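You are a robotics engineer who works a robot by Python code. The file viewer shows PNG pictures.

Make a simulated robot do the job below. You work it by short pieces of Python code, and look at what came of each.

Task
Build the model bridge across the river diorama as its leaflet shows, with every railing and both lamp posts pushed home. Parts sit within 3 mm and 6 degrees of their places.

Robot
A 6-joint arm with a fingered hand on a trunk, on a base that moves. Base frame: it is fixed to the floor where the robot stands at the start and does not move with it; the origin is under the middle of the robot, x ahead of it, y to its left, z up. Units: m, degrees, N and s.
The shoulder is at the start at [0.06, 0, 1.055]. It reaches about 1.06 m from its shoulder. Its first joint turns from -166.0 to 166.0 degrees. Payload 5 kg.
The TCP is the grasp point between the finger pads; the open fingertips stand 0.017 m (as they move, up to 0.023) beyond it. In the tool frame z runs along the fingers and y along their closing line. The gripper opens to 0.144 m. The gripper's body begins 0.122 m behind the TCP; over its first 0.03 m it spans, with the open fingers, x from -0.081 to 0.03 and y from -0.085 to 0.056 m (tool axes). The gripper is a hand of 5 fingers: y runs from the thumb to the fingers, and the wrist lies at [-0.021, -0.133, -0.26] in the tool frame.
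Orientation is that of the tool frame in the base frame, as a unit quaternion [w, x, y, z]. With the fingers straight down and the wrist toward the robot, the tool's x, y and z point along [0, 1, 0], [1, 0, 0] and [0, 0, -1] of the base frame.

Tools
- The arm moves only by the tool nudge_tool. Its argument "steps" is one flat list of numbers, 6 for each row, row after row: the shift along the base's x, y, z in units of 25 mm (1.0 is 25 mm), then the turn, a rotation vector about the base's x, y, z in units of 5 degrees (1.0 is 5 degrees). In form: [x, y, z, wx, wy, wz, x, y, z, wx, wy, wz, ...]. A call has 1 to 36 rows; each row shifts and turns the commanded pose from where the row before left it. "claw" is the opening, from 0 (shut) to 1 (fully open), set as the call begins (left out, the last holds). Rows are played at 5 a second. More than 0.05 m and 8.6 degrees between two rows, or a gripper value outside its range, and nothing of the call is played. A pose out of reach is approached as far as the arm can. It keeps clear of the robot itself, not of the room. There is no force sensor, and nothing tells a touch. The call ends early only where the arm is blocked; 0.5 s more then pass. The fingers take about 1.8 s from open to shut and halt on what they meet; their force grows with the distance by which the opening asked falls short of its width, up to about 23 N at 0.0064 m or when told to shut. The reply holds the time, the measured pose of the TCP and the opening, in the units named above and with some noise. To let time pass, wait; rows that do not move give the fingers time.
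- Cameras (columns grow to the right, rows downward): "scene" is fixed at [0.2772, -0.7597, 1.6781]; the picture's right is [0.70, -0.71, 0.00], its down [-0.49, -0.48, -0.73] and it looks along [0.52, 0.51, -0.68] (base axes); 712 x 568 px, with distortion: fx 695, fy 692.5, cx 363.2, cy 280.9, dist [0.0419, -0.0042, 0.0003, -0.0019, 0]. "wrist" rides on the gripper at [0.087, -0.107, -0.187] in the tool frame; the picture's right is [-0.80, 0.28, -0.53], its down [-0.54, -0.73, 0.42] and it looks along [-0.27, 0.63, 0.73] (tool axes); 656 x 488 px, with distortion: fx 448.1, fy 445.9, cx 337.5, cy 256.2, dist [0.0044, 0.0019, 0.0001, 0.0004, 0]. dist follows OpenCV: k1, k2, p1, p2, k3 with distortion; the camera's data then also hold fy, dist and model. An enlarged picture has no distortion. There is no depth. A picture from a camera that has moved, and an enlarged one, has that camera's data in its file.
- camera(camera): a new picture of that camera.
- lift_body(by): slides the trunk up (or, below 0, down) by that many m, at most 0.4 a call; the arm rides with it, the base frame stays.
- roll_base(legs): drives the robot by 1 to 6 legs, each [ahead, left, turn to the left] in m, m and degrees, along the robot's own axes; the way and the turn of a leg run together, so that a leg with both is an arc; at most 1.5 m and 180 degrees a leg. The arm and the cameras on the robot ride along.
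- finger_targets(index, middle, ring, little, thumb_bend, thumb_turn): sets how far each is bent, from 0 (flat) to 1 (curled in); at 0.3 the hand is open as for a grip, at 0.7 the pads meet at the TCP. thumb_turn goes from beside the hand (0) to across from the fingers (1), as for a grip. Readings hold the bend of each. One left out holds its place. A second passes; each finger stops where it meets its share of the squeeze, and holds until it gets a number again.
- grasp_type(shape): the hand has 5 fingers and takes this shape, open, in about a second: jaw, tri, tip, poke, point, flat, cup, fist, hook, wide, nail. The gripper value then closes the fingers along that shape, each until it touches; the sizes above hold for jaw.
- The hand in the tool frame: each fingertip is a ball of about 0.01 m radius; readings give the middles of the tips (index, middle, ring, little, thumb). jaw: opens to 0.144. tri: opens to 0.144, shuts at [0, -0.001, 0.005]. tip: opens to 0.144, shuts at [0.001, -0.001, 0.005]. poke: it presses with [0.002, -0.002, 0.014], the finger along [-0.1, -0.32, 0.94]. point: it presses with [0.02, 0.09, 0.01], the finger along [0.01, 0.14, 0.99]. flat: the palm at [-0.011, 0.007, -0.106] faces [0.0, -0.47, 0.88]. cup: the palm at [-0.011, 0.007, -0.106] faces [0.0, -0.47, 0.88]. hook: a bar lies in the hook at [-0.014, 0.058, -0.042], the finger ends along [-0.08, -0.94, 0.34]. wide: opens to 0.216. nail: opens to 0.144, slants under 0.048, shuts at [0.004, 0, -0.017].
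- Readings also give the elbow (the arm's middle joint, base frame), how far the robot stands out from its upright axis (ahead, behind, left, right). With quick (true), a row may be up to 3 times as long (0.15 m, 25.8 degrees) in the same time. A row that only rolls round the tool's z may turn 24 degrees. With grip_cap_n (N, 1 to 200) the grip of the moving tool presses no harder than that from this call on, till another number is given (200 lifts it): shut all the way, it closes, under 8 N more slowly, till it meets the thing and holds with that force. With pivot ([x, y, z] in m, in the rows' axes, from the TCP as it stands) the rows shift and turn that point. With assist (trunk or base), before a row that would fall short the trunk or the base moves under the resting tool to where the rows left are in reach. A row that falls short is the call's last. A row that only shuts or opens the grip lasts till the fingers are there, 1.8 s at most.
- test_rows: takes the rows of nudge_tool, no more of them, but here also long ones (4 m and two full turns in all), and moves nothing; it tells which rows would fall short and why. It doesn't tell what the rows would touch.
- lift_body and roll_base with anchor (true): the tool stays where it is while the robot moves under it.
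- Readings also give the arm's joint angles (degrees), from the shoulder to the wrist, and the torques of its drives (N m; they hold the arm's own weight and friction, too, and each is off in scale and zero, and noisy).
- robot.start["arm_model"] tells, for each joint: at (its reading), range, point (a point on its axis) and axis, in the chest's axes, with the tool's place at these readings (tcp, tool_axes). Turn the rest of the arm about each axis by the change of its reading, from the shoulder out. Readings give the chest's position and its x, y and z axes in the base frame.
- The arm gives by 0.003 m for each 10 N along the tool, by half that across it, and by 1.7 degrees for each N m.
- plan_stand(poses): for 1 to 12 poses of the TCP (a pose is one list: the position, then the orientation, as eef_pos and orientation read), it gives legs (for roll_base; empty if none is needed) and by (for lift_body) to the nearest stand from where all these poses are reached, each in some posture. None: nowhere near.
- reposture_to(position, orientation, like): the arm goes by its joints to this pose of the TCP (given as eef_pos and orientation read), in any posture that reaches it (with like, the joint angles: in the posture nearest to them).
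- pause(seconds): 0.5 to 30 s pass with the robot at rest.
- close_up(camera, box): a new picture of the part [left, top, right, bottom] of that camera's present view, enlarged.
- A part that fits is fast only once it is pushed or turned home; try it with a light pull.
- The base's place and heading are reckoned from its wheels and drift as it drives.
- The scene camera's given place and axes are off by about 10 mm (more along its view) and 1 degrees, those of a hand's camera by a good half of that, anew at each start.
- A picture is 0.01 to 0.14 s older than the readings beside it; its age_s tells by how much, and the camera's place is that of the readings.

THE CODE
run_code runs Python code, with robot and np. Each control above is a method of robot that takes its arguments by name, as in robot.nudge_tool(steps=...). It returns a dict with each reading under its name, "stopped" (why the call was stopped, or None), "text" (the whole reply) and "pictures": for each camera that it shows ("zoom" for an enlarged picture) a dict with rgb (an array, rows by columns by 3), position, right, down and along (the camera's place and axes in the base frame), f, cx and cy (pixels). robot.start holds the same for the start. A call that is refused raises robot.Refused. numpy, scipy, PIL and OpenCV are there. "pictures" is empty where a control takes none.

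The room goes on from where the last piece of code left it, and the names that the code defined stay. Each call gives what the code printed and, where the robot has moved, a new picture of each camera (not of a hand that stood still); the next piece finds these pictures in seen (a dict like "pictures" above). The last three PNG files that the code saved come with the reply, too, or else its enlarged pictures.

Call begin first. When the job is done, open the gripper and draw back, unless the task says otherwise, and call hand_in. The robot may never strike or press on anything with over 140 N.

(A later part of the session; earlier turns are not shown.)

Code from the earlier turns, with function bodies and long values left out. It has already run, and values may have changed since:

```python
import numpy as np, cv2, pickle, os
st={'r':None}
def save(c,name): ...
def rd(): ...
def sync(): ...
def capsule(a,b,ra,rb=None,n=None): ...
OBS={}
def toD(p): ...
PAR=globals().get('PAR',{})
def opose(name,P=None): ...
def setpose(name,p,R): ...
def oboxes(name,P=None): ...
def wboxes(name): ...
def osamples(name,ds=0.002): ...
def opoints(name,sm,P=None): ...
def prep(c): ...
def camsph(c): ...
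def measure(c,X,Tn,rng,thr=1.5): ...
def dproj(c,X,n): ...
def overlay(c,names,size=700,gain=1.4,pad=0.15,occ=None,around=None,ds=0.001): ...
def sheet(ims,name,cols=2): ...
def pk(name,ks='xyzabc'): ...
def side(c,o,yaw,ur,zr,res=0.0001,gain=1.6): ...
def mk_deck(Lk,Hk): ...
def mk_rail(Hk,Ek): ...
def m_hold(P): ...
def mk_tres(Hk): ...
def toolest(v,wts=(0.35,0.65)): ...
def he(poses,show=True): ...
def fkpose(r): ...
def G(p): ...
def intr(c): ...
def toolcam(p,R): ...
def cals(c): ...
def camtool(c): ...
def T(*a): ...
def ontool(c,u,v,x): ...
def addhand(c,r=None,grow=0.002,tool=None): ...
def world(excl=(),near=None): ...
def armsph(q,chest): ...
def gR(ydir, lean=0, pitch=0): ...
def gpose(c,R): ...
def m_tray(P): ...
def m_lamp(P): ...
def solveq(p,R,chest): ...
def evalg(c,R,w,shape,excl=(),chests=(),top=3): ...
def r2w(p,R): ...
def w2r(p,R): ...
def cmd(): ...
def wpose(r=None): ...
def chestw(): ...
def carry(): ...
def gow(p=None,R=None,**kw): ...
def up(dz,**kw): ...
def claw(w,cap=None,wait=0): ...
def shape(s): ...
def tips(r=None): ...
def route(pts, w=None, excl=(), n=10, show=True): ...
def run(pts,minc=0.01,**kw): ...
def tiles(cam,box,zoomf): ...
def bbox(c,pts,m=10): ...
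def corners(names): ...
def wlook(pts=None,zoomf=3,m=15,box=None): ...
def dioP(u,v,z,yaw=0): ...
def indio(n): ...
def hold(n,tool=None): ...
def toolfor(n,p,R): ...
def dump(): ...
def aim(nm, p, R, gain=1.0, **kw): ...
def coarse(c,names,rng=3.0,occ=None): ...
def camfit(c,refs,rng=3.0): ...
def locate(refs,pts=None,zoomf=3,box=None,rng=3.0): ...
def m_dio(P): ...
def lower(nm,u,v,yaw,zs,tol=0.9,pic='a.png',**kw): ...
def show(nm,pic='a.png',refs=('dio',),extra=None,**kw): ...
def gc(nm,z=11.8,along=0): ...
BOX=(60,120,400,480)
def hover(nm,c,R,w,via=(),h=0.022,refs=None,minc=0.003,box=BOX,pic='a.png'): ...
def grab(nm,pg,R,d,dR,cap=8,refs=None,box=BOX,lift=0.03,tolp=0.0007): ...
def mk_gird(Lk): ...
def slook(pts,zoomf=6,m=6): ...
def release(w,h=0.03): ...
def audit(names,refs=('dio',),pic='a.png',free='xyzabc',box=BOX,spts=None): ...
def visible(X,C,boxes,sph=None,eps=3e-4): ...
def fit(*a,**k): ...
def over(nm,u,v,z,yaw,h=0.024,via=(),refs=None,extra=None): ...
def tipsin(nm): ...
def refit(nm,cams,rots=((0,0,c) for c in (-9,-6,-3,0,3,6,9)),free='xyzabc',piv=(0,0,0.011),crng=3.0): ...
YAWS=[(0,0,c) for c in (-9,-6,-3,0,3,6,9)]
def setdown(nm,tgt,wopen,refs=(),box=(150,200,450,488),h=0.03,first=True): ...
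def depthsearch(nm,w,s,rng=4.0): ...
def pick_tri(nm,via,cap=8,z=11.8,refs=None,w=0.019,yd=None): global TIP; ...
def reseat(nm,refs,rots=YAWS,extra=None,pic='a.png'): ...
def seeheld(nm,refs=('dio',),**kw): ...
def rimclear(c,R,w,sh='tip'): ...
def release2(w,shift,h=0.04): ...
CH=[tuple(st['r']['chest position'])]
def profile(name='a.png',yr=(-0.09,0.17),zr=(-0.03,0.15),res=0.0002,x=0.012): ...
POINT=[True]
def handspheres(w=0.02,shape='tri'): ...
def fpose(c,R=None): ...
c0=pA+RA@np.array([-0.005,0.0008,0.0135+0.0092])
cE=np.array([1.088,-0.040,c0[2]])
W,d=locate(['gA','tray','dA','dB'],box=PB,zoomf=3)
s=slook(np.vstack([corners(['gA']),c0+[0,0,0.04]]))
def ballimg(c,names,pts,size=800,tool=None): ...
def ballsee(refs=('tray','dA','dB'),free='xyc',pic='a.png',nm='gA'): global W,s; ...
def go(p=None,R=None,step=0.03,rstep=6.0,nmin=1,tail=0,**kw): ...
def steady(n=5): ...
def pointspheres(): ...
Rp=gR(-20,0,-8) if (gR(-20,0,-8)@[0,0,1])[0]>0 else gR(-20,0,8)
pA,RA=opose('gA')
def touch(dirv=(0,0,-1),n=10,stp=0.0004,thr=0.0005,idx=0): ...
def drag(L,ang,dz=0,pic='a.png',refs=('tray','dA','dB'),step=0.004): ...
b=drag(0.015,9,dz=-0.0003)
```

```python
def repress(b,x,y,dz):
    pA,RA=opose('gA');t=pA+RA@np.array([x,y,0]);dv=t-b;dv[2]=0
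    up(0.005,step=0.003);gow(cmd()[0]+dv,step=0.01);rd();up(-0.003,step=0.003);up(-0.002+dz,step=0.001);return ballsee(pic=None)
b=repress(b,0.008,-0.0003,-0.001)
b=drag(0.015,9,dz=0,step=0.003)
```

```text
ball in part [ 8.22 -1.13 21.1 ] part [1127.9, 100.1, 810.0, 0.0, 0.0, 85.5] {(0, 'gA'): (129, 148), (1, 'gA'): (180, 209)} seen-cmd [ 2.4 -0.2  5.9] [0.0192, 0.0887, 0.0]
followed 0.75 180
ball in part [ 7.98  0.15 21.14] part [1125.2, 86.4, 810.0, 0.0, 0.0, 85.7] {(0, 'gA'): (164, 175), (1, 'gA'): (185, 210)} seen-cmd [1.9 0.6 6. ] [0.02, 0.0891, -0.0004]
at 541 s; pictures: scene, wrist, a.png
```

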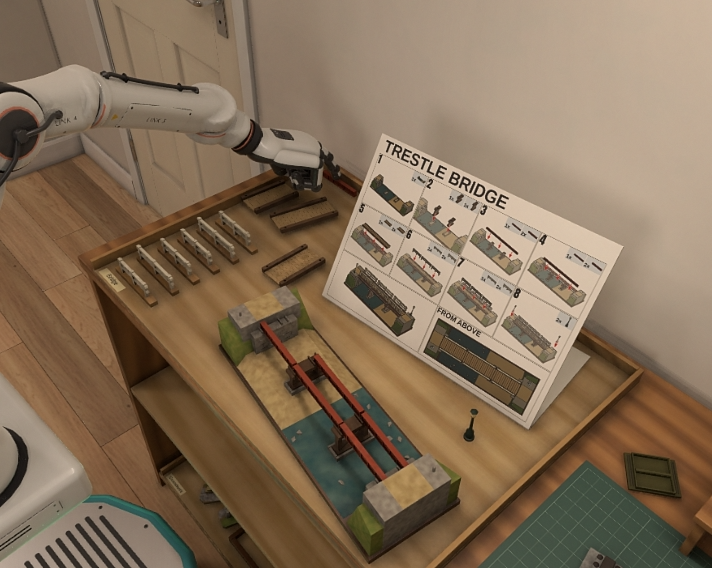

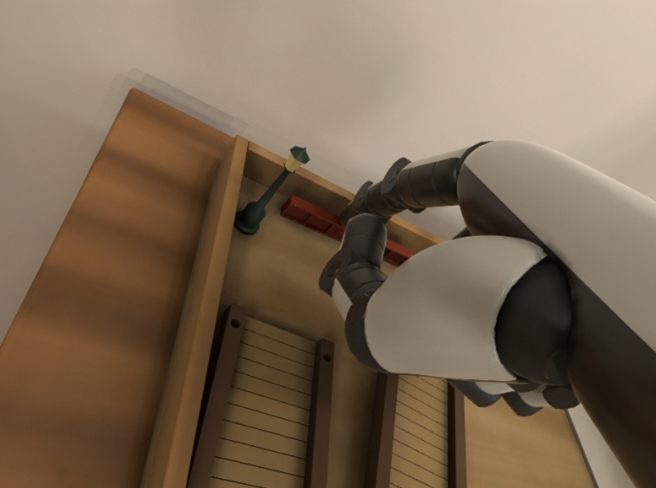

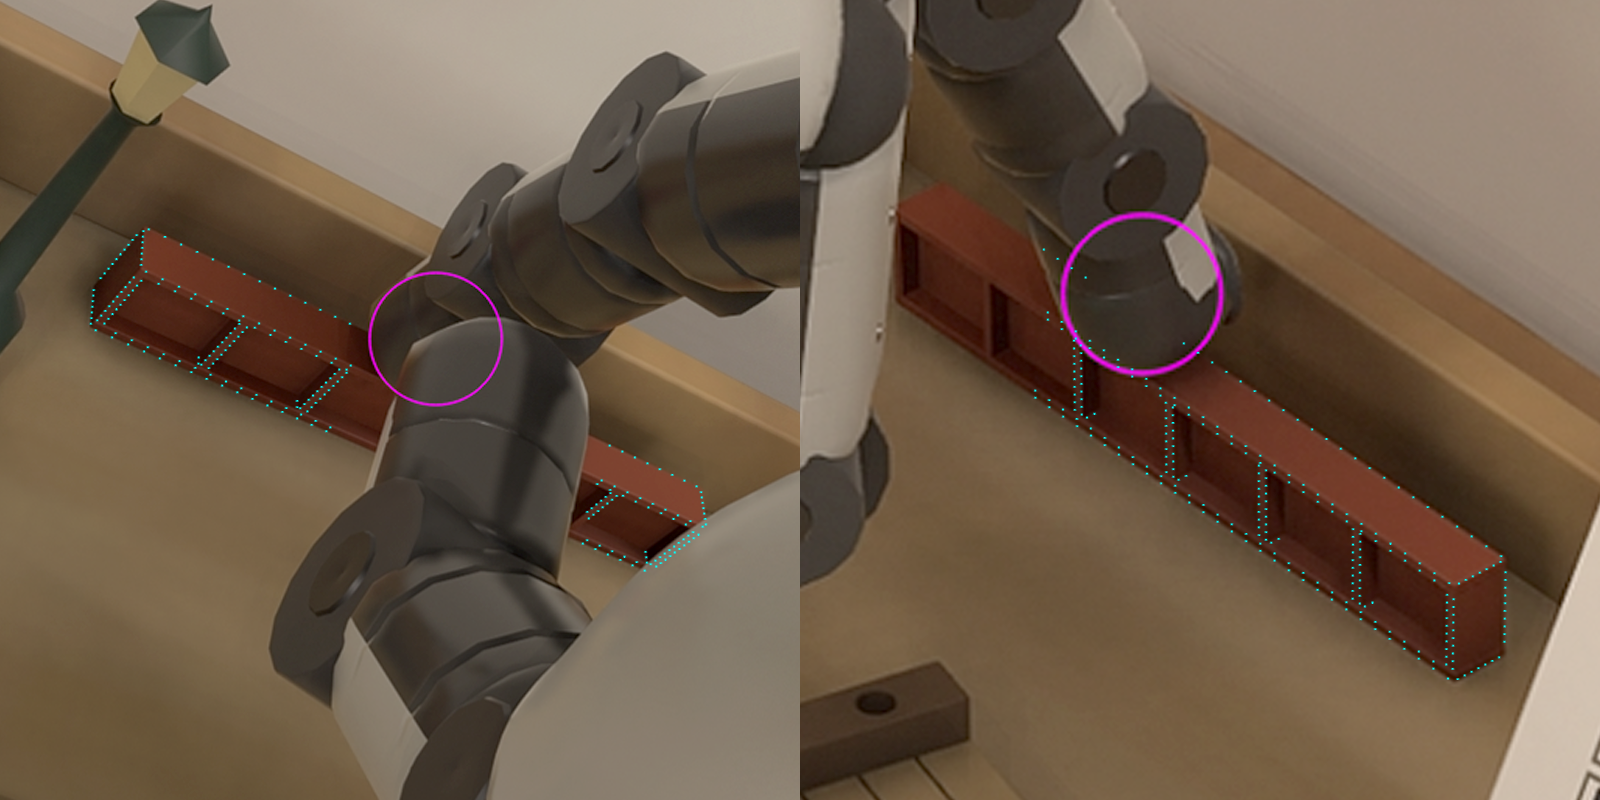

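```python
b=drag(0.03,13,step=0.004,pic=None)
pA,RA=opose('gA');e=RA.T@(b-pA)*1000
if abs(e[1])<1.6 and e[0]>3: b=drag(0.03,14,step=0.004)
else: ballsee()
```

```text
followed 1.0 140
ball in part [ 7.44 -1.28 21.15] part [1115.8, 57.7, 810.0, 0.0, 0.0, 85.5] {(0, 'gA'): (150, 169), (1, 'gA'): (135, 155)} seen-cmd [ 2.9 -0.3  5.7] [0.0188, 0.0882, -0.0004]
followed 1.0 63
ball in part [ 7.32 -0.28 20.87] part [1107.2, 28.6, 810.0, 0.0, 0.0, 85.7] {(0, 'gA'): (116, 175), (1, 'gA'): (38, 82)} seen-cmd [ 2.7 -0.9  5.8] [0.0207, 0.0889, -0.0005]
at 548 s; pictures: scene, wrist, a.png
```

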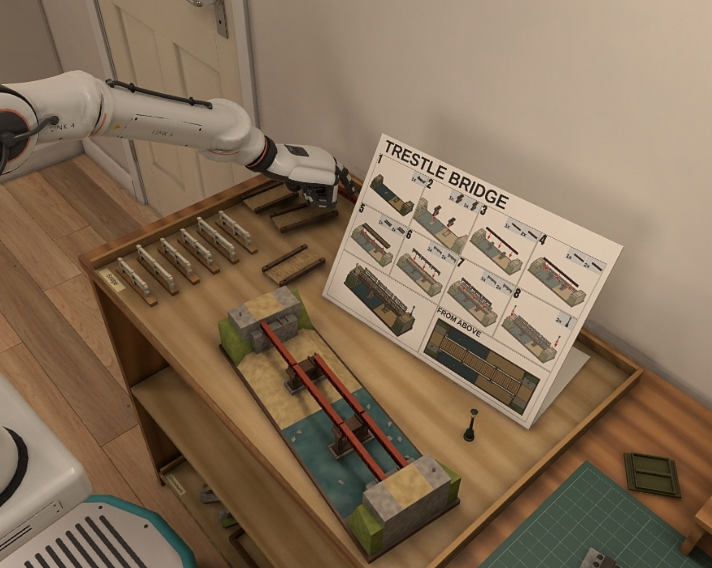

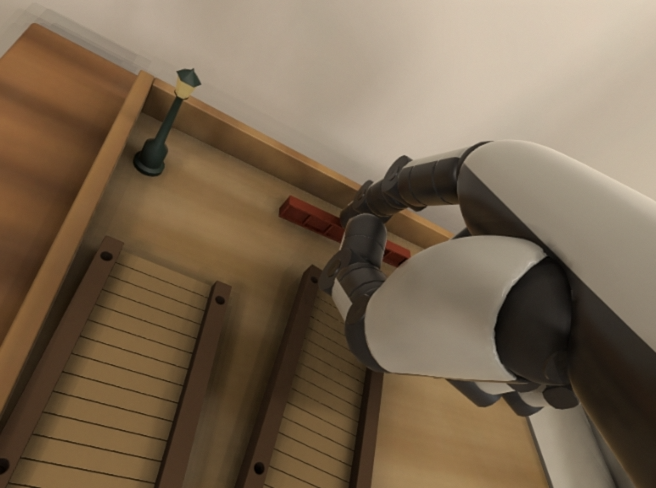

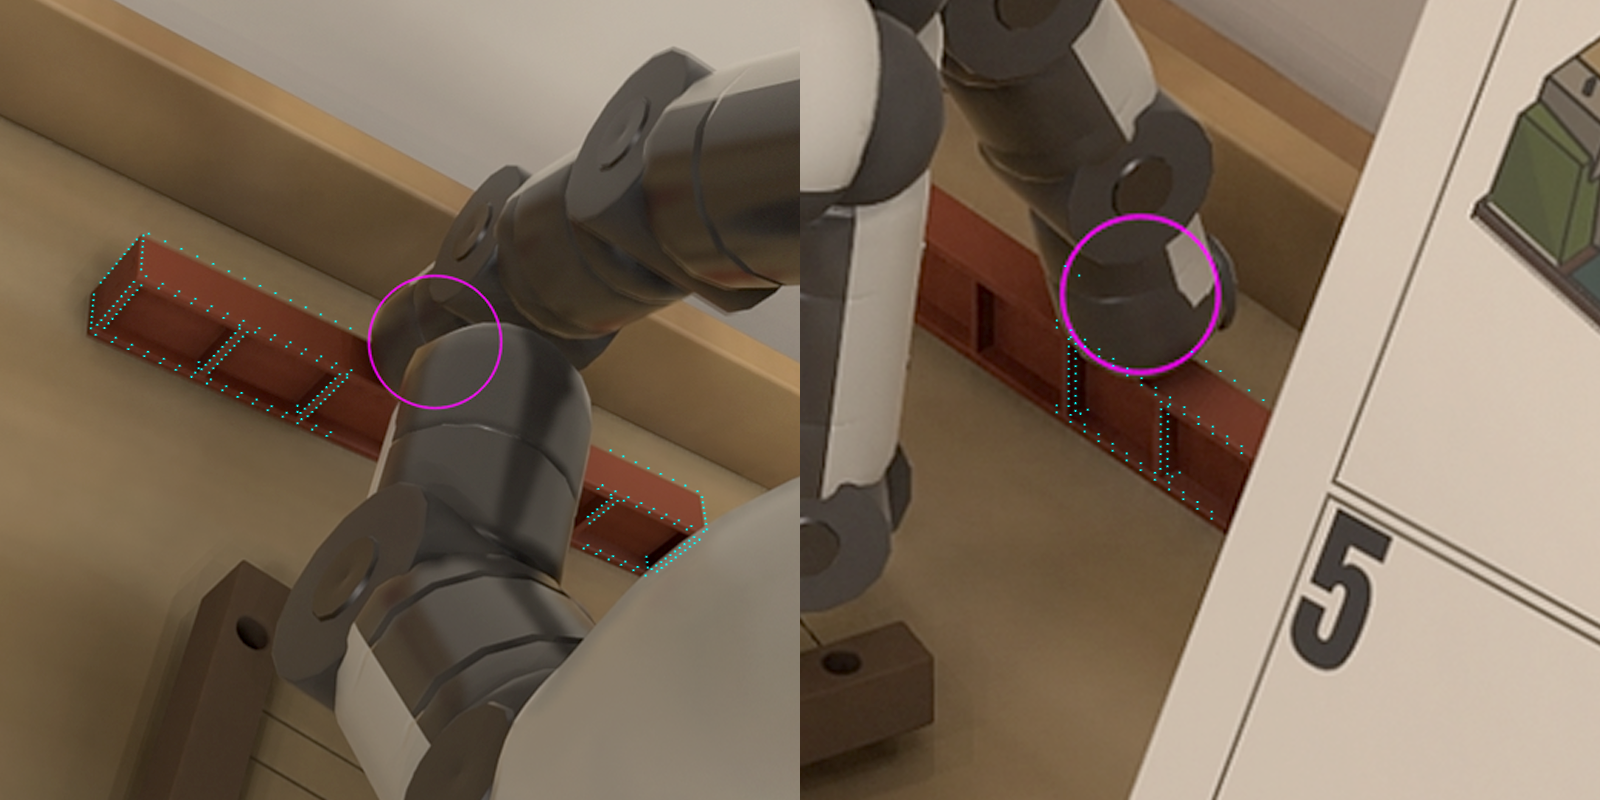

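```python
p_=opose('gA');fit(['gA'],[W,s],pk('gA'),[],rngs=(1.2,0.8,0.5));setpose('gA',*p_)
gow(cmd()[0]+[0.001,0,0],step=0.001);up(0.006,step=0.001);b=ballsee()
TIP=np.array([0,-0.0005,0.005]);POINT[0]=False
pA,RA=opose('gA')
for dy,dx in((0,0),(-0.03,-0.010),(-0.05,-0.016),(-0.067,-0.019)):
    setpose('gA',pA+[dx,dy,0],RA)
    for ln in(0,-15,15):
        R=gR(-4.4,ln,-2.2);c=gc('gA',11.8)-R[:,1]*[1,1,0]*0.0143
        print(dy,ln,rimclear(c,R,0.04),evalg(c,R,0.04,'tip',['tray'],CH,4))
setpose('gA',pA,RA);POINT[0]=True
```

```text
n 242 median mm 0.128 inl 0.60 gA.x=1107.31(0.16) gA.y=28.71(0.12) gA.z=809.92(0.15) gA.a=-0.50(0.71) gA.b=-0.30(0.18) gA.c=85.97(0.23)
ball in part [ 7.08 -1.47 25.42] part [1106.9, 28.8, 810.0, 0.0, 0.0, 86.0] {(0, 'gA'): (149, 163), (1, 'gA'): (68, 81)} seen-cmd [ 2.4 -1.   4.5] [0.0207, 0.0889, -0.0005]
0 0 -2.8 dB:-1.2 gA:2.7 wall:32.4 dA:72.2 | [-2, 42, 69, -17, 35, 2] e0 arm84
0 -15 -3.4 dB:-1.3 gA:2.7 wall:32.5 dA:64.9 | [-7, 44, 66, -44, 43, 16] e0 arm137
0 15 -2.9 dB:-1.3 gA:2.7 leaf:31.4 wall:32.4 | [4, 42, 71, 16, 33, -20] e0 arm27
-0.03 0 3.7 dB:-1.5 gA:2.7 wall:39.9 leaf:60.8 | [1, 40, 72, -13, 33, -2] e0 arm54
-0.03 -15 3.4 dB:-3.0 gA:2.7 wall:40.0 dA:91.4 | [-5, 42, 70, -42, 40, 15] e0 arm107
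-0.03 15 3.6 dB:-0.6 gA:2.7 leaf:5.2 wall:39.9 | [7, 41, 73, 19, 34, -26] e0 arm2
-0.05 0 7.6 gA:2.7 dB:17.5 leaf:41.3 wall:44.3 | [3, 39, 74, -10, 32, -5] e0 arm34
-0.05 -15 7.0 gA:2.7 dB:15.3 wall:44.3 leaf:83.6 | [-3, 41, 72, -41, 38, 14] e0 arm88
-0.05 15 7.5 leaf:-11.8 gA:2.7 dB:17.9 wall:44.2 | [9, 40, 74, 21, 34, -29] e0 arm-17
-0.067 0 9.0 gA:2.7 leaf:24.7 dB:34.7 wall:45.9 | [4, 39, 74, -8, 32, -8] e0 arm18
-0.067 -15 8.4 gA:2.7 dB:31.8 wall:45.9 leaf:66.9 | [-2, 40, 73, -40, 37, 13] e0 arm71
-0.067 15 8.9 leaf:-27.9 gA:2.7 dB:34.9 wall:45.8 | [10, 40, 74, 22, 35, -32] e0 arm-33
at 550 s; pictures: scene, wrist, a.png
```

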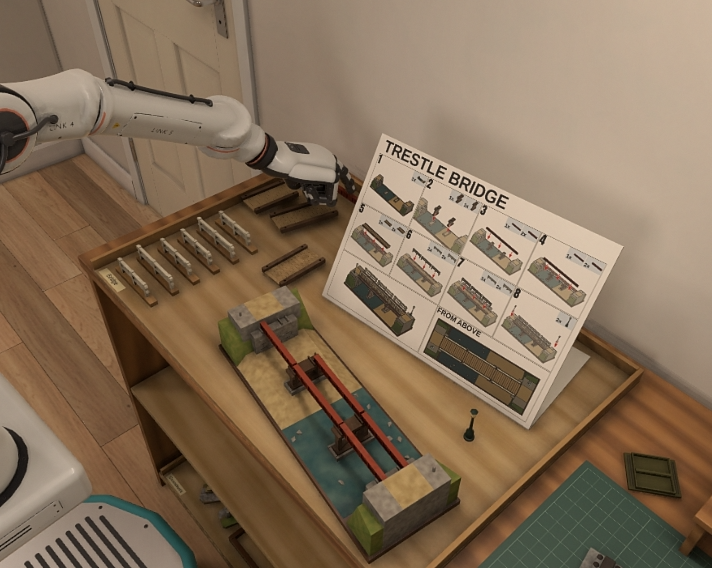

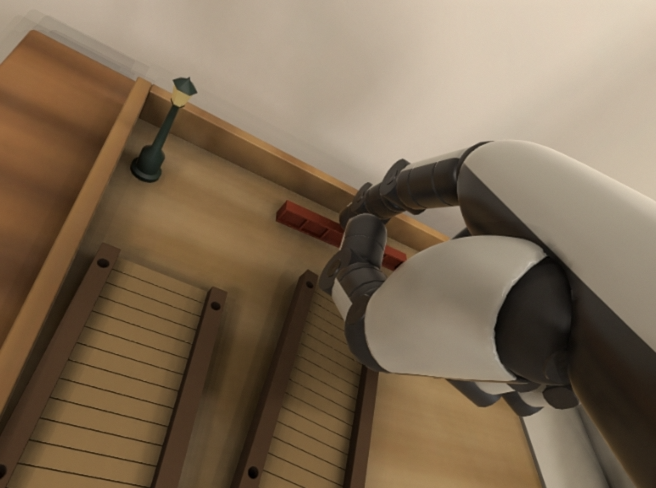

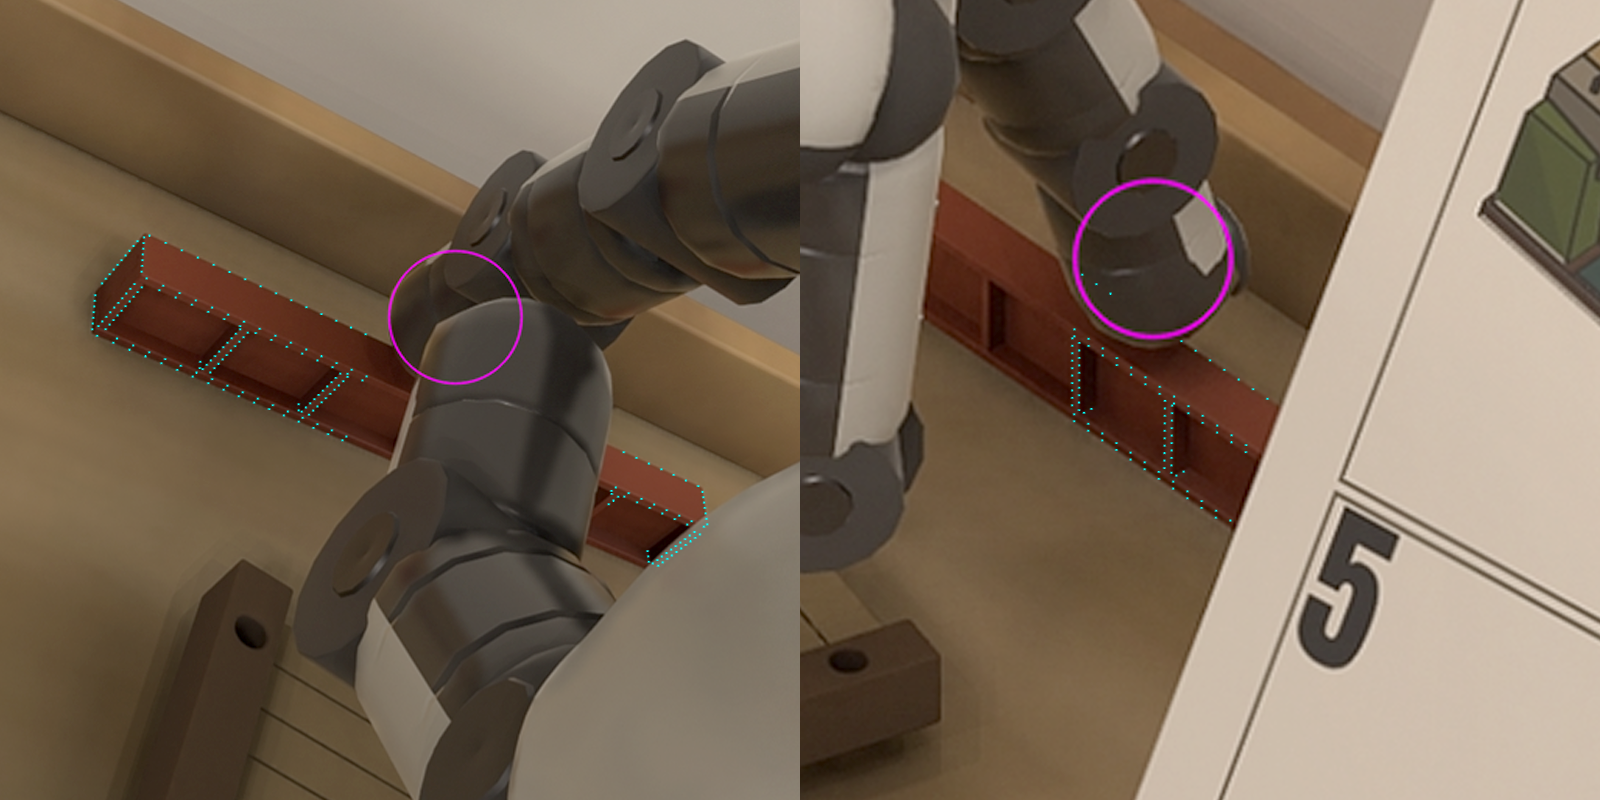

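```python
def ballsee(refs=('tray','dA','dB'),free='xyc',pic='a.png',nm='gA',search=None):
    global W
    W=wlook(None,3,box=(160,120,440,440));camfit(W,list(refs))
    if search is not None:
        pA,RA,dv=search;best=None
        for f in np.linspace(0.3,1.1,7):
            setpose(nm,pA+dv*f,RA);d=coarse(W,[nm],2.0);d=d-W['along']*d[2]/W['along'][2];setpose(nm,pA+dv*f+d,RA)
            i_=fit([nm],[W],pk(nm,'xyc'),[],rngs=(1.5,1,0.5),verbose=False);sc=sum(v[0] for v in i_['cams'].values())
            if best is None or sc>best[0]: best=(sc,opose(nm),f)
        setpose(nm,*best[1])
    i_=fit([nm]+list(refs),[W],pk(nm,free),[0],rngs=(1.2,0.8,0.5,0.3),verbose=False)
    p,R=camtool(W);b=p+R@np.array(st['r']['fingertips'][0]);pp,RR=opose(nm)
    print('ball in part',(RR.T@(b-pp)*1000).round(2),'part',[round(PAR[k],1) for k in pk(nm)],i_['cams'],'seen-cmd',((p-cmd()[0])*1000).round(1),st['r']['fingertips'][0])
    if pic: save(ballimg(W,[nm,'dB'],np.vstack([corners([nm]),pp+[0,0,0.05]])),pic)
    return b
def drag(L,ang,dz=0,pic='a.png',step=0.004):
    pA,RA=opose('gA');dv=RA@np.array([-np.cos(np.radians(ang)),np.sin(np.radians(ang)),0])*L
    gow(cmd()[0]+dv+[0,0,dz],step=step);return ballsee(pic=pic,search=(pA,RA,dv))
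b=ballsee(pic=None);pA,RA=opose('gA');dv=pA+RA@np.array([0.008,-0.0015,0])-b;dv[2]=0
gow(cmd()[0]+dv);up(-0.004,step=0.002);up(-0.0018,step=0.001);b=ballsee(pic=None)
b=drag(0.026,13)
```

```text
ball in part [ 7.73 -0.53 26.29] part [1106.8, 28.8, 810.0, 0.0, 0.0, 86.0] {(0, 'gA'): (149, 163), (0, 'tray'): (12, 12), (0, 'dA'): (113, 114), (0, 'dB'): (136, 153)} seen-cmd [ 2.4 -1.   4.5] [0.0207, 0.0889, -0.0005]
ball in part [ 8.53 -1.29 22.11] part [1106.9, 28.9, 810.0, 0.0, 0.0, 85.9] {(0, 'gA'): (161, 175), (0, 'tray'): (9, 12), (0, 'dA'): (114, 116), (0, 'dB'): (130, 144)} seen-cmd [ 2.3 -0.3  5.8] [0.0207, 0.0889, -0.0005]
ball in part [ 6.93 -1.88 21.8 ] part [1098.9, 4.7, 810.0, 0.0, 0.0, 86.2] {(0, 'gA'): (157, 173), (0, 'tray'): (4, 10), (0, 'dA'): (39, 43), (0, 'dB'): (187, 193)} seen-cmd [2.4 0.2 5.8] [0.0193, 0.0894, -0.0003]
at 556 s; pictures: scene, wrist, a.png
```

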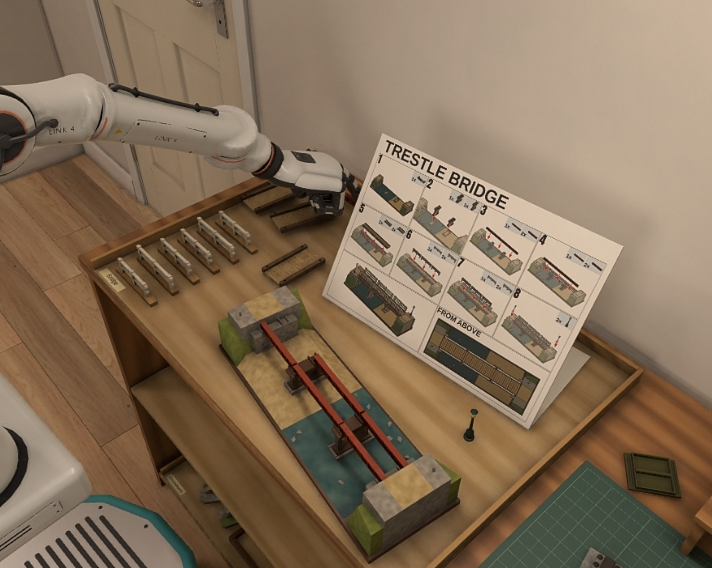

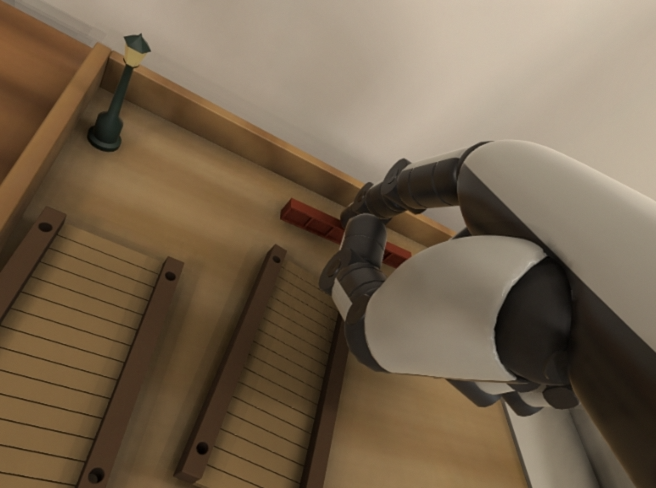

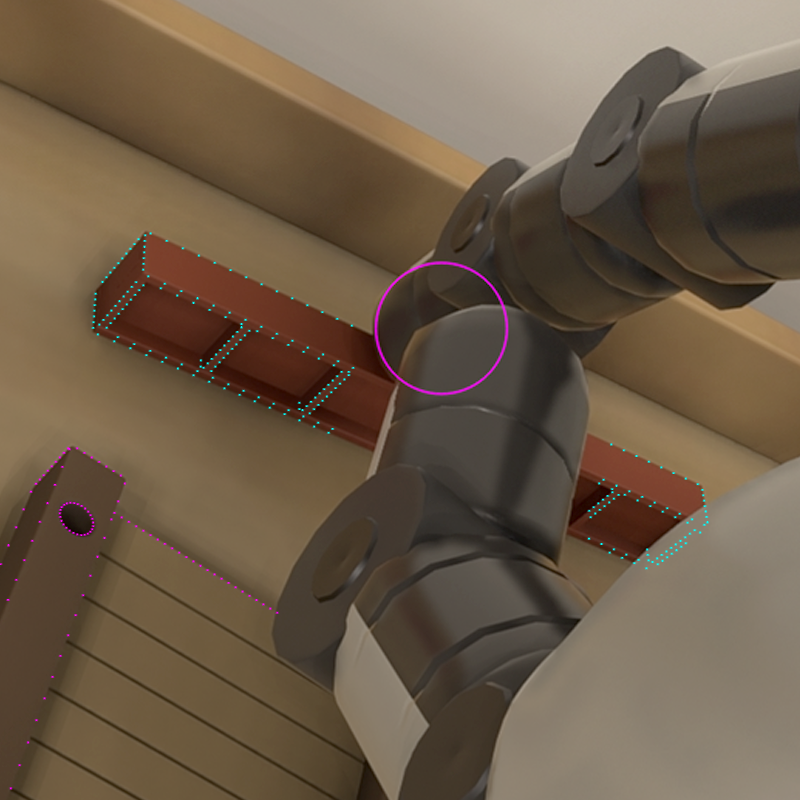

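```python
b=drag(0.027,13,pic=None)
up(0.006,step=0.001);up(0.03,step=0.01)
b=ballsee()
```

```text
ball in part [ 6.49 -1.07 21.92] part [1092.1, -21.1, 810.0, 0.0, 0.0, 86.2] {(0, 'gA'): (157, 172), (0, 'tray'): (6, 10), (0, 'dB'): (238, 243)} seen-cmd [ 2.6 -0.2  5.7] [0.0193, 0.0894, -0.0003]
ball in part [ 5.68 -1.62 55.78] part [1091.7, -20.4, 810.0, 0.0, 0.0, 87.8] {(0, 'gA'): (76, 159), (0, 'tray'): (14, 18), (0, 'dB'): (198, 211)} seen-cmd [ 2.1 -0.9  4.6] [0.02, 0.0894, 0.0003]
at 561 s; pictures: scene, wrist, a.png
```

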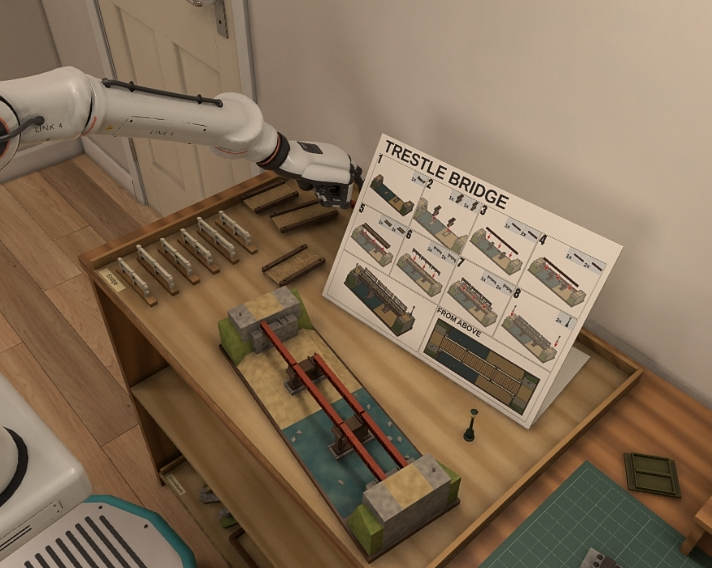

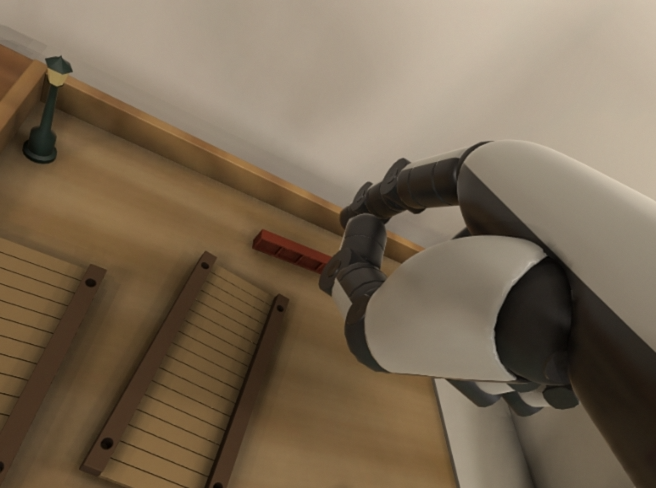

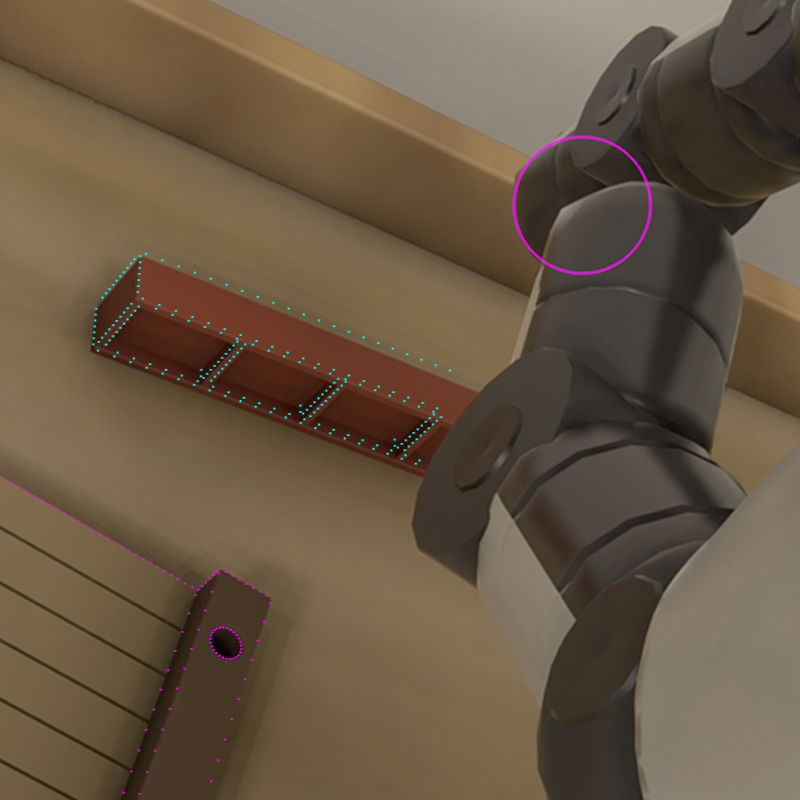

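```python
run([(np.array([0.93,0.02,0.96]),gR(-4,-15,-2.2))],0.01)
shape('tip');POINT[0]=False;claw(0.04,cap=6,wait=3);print(tips(),st['r']['grip_width'])
TIP=np.array([0,-0.0005,0.005])
R=gR(-4.4,-15,-2.2);c=gc('gA',11.8)-R[:,1]*[1,1,0]*0.0143
run([(gpose(c,R)+[-0.01,0,0.06],R)],0.01)
W=wlook(None,3,box=(100,150,440,480));camfit(W,['dB','tray']);refit('gA',[W],YAWS,free='xyc');fit(['gA','dB','tray'],[W],pk('gA','xyc'),[0],rngs=(0.8,0.5,0.3))
save(overlay(W,['gA','dB','tray'],900,around=corners(['gA']),pad=0.4),'a.png')
```

```text
[0.93 0.02 0.96] [-9, 11, 96, -43, 46, 13] e0.0 js5 gA:38.4 leaf:47.4 tray:51.1
[[0.7, 29.6, 4.3], [-11.4, -4.9, -66.6], [0.4, -32.1, 3.9]] 0.0422
[ 1.068 -0.018  0.887] [-4, 36, 70, -39, 44, 7] e0.0 js3 gA:49.1 tray:50.5 wall:52.9
refit {(0, 'gA'): (274, 274)} [1089.7, -20.1, 810.0, 0.0, 0.0, 86.2]
n 444 median mm 0.028 inl 0.99 gA.x=1089.65(0.09) gA.y=-20.11(0.11) gA.c=86.21(0.09)
at 568 s; pictures: scene, wrist, a.png
```

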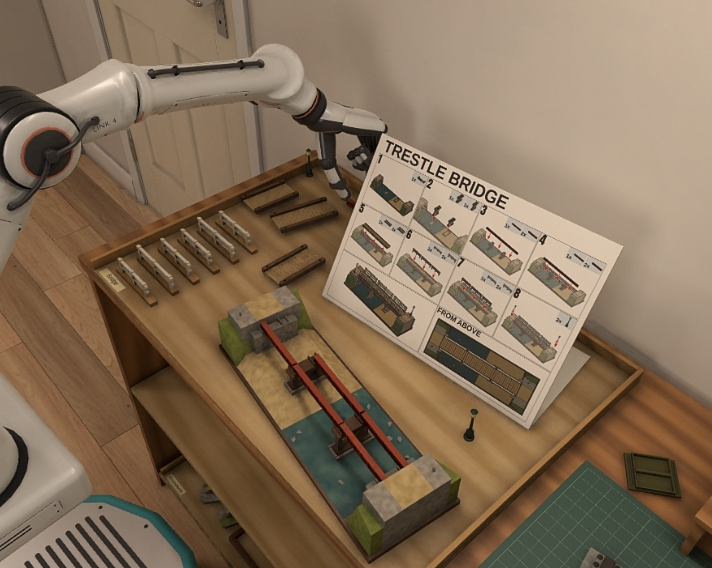

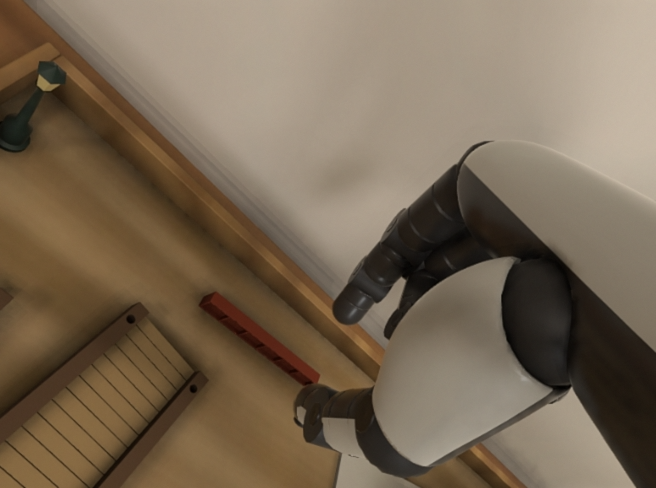

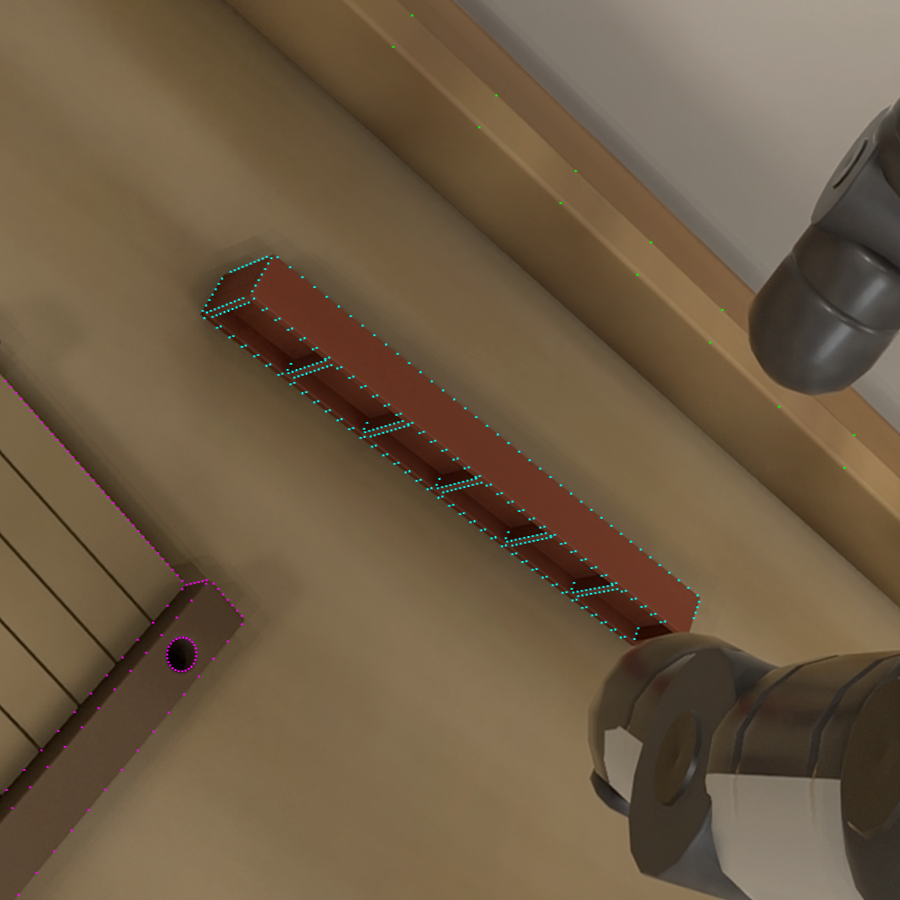

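```python
TIP=np.array([0.0,-0.0008,0.0048])
for w,off in((0.019,0),(0.019,0.002),(0.016,0.0),(0.016,0.001),(0.024,0.004),(0.03,0.007)):
    for pt in(-3,-6):
        R=gR(-3.8,0,pt);c=gc('gA',11.8)-R[:,1]*[1,1,0]*off
        print(w,off,pt,rimclear(c,R,w,'tri'),evalg(c,R,w,'tri',['tray'],CH,4))
R=gR(-3.8,0,-3);c=gc('gA',11.8);print(rimclear(c,R,0.008,'tri'))
print(OBS['leaf'])
```

```text
0.019 0 -3 0.8 gA:4.7 dB:23.2 wall:38.3 leaf:39.5 | [3, 41, 71, -10, 33, -6] e0 arm33
0.019 0 -6 2.7 gA:4.8 dB:22.1 wall:40.9 leaf:41.2 | [3, 39, 75, -8, 26, -4] e0 arm34
0.019 0.002 -3 2.4 gA:4.8 dB:22.2 leaf:39.9 wall:40.3 | [3, 41, 71, -10, 32, -6] e0 arm33
0.019 0.002 -6 4.2 gA:4.8 dB:21.3 leaf:41.4 wall:42.9 | [3, 39, 76, -8, 26, -4] e0 arm34
0.016 0.0 -3 1.8 gA:3.2 dB:23.8 wall:39.4 leaf:39.5 | [3, 41, 71, -10, 33, -6] e0 arm33
0.016 0.0 -6 3.6 gA:3.3 dB:22.8 leaf:41.2 wall:42.0 | [3, 39, 75, -8, 26, -4] e0 arm34
0.016 0.001 -3 2.6 gA:4.2 dB:23.3 leaf:39.7 wall:40.4 | [3, 41, 71, -10, 32, -6] e0 arm33
0.016 0.001 -6 4.4 gA:4.3 dB:22.3 leaf:41.3 wall:43.0 | [3, 39, 75, -8, 26, -4] e0 arm34
0.024 0.004 -3 2.2 gA:5.3 dB:20.3 leaf:40.3 wall:40.4 | [3, 41, 72, -10, 32, -6] e0 arm33
0.024 0.004 -6 4.1 gA:5.3 dB:19.6 leaf:41.7 wall:43.1 | [3, 39, 76, -8, 26, -4] e0 arm35
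0.03 0.007 -3 2.5 gA:5.3 dB:18.4 leaf:40.8 wall:41.4 | [3, 40, 73, -9, 32, -6] e0 arm34
0.03 0.007 -6 4.5 gA:5.3 dB:17.9 leaf:42.1 wall:44.0 | [3, 38, 77, -8, 25, -4] e0 arm35
4.9
[(array([ 0.9504, -0.3343,  0.9438]), array([[ 0.0381,  0.4997, -0.8653],
       [-0.9993,  0.0182, -0.0335],
       [-0.001 ,  0.866 ,  0.5001]]), array([0.21 , 0.15 , 0.003])), (array([ 0.9705, -0.334 ,  0.812 ]), array([[ 0.9993, -0.0384,  0.    ],
       [ 0.0384,  0.9993,  0.    ],
       [ 0.    ,  0.    ,  1.    ]]), array([0.097, 0.21 , 0.002])), (array([ 1.02 , -0.335,  0.9  ]), array([[ 0.9993, -0.0384,  0.    ],
       [ 0.0384,  0.9993,  0.    ],
       [ 0.    ,  0.    ,  1.    ]]), array([0.04 , 0.135, 0.09 ]))]
at 568 s; pictures: none, as the robot has not moved
```

```python
run([(np.array([0.95,0.0,0.95]),gR(-3.8,0,-3))],0.01)
shape('tri');claw(0.017,cap=8,wait=3);print(tips(),st['r']['grip_width'])
R=gR(-3.8,0,-3);c=gc('gA',11.8)-R[:,1]*[1,1,0]*0.0013
refs=['gA','dB','tray']
pg,d,dR=hover('gA',c,R,0.017,via=[(gpose(c,R)+[-0.0,0,0.07],R)],h=0.018,refs=refs,minc=0.002)
```

```text
[0.95 0.   0.95] [1, 12, 95, -12, 37, -5] e0.0 js4 leaf:41.4 gA:55.4 dB:59.3
[[12.1, 19.3, 6.6], [-12.4, 19.1, 5.4], [-0.4, -20.1, 4.1]] 0.0164
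[ 1.089 -0.02   0.897] [3, 38, 65, -12, 42, -9] e0.0 js4 leaf:32.0 arm:39.0 wall:40.5
[ 1.089 -0.02   0.845] [3, 40, 70, -10, 35, -7] e0.0 js1 gA:11.7 tray:14.1 dB:30.1
loc n316 med0.04 inl0.97 seen-cmd [ 1.5  -0.39  5.53] [-0.46  0.15 -0.4 ] read-cmd [ 1.09 -1.35  6.05]
tips [[12.1, 19.3, 6.6], [-12.4, 19.1, 5.4], [-0.4, -20.1, 4.1]] w 0.0164
at 578 s; pictures: scene, wrist, a.png
```

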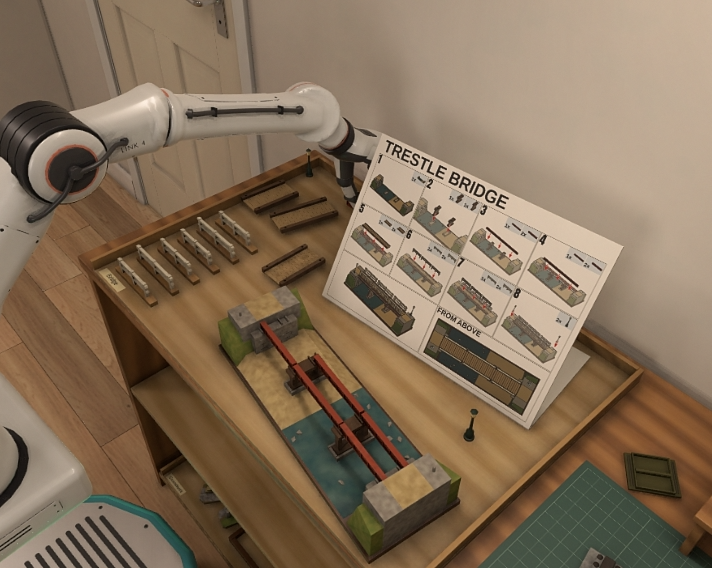

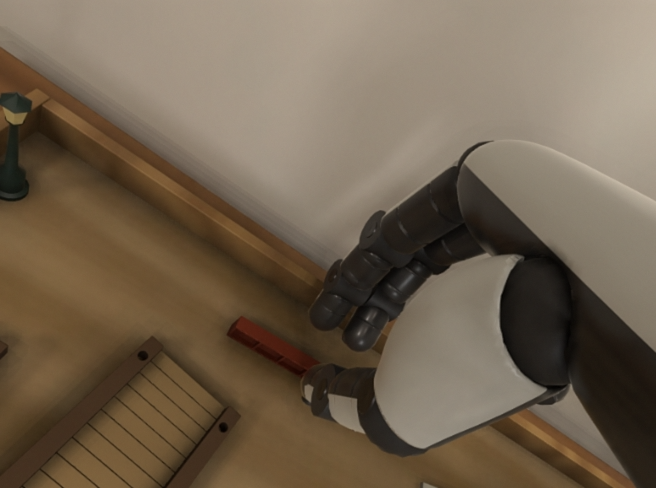

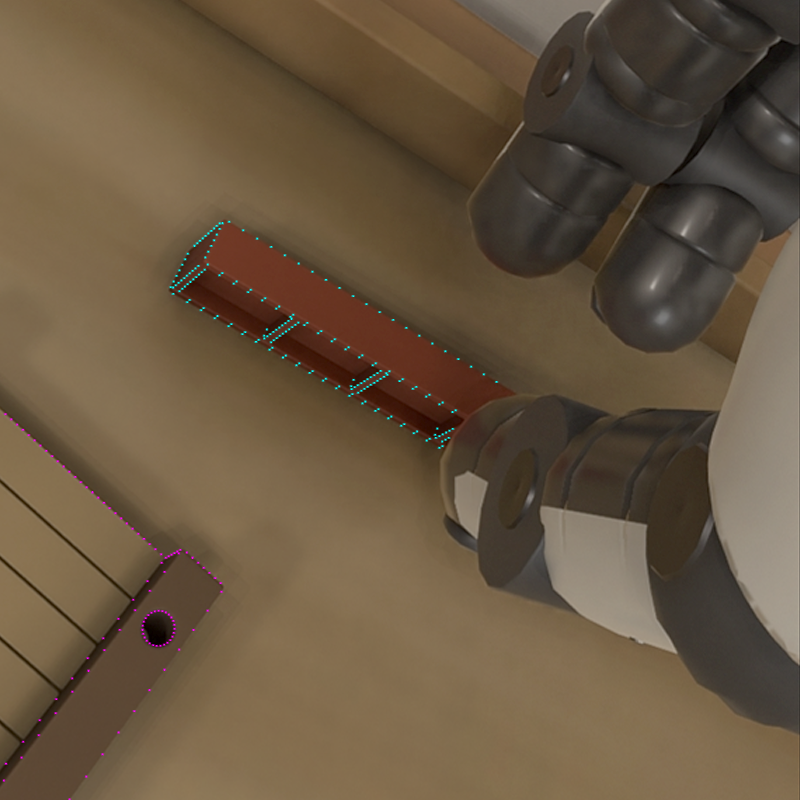

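```python
gow(pg-d+[0,0,0.018],dR.T@R,step=0.004)
gow(pg-d+[0,0,0.003],dR.T@R,step=0.005)
W,d=locate(refs,box=BOX,zoomf=2.6);dR=camtool(W)[1]@cmd()[1].T
pg2=gpose(gc('gA',11.8)-R[:,1]*[1,1,0]*0.0004,R)
gow(pg2-d,dR.T@R,step=0.003);print(tips())
claw(0,cap=8,wait=3);rd();print('closed',st['r']['grip_width'],tips())
hold('gA',(pg2,R));up(0.004,step=0.002);gow(cmd()[0]+[-0.004,0,0.026],step=0.008)
seeheld('gA',refs=['dB','tray'],scene=False);carry();print(tipsin('gA'))
```

```text
loc n310 med0.04 inl0.95 seen-cmd [ 2.72 -0.02  6.95] [-0.44 -0.37 -0.25] read-cmd [ 3.31 -1.03  7.54]
MISS [0.0051 0.0003 0.0114] 0.94 None
[[12.1, 19.3, 6.6], [-11.9, 18.0, 5.1], [-0.4, -20.1, 4.1]]
closed 0.0072 [[11.4, 11.2, 5.7], [-13.4, 10.8, 4.6], [-0.1, -14.0, 4.0]]
gA in dio [ 377.6  -318.33   28.3 ] [-0.88 -0.76  8.28] | med0.04 gA0:109/132 dB0:157/162 sd [0.47, 0.36, 0.88, 0.53, 0.75, 0.47] | slip [ 0.12 -0.57 -0.41] [-1.5   0.71  0.22] | tool-cmd [2.5 0.1 4.9] w 0.007
[[11.5, -12.5, 10.7], [-12.3, -12.3, 11.4], [-0.1, 12.7, 11.9]]
at 586 s; pictures: scene, wrist, a.png
```

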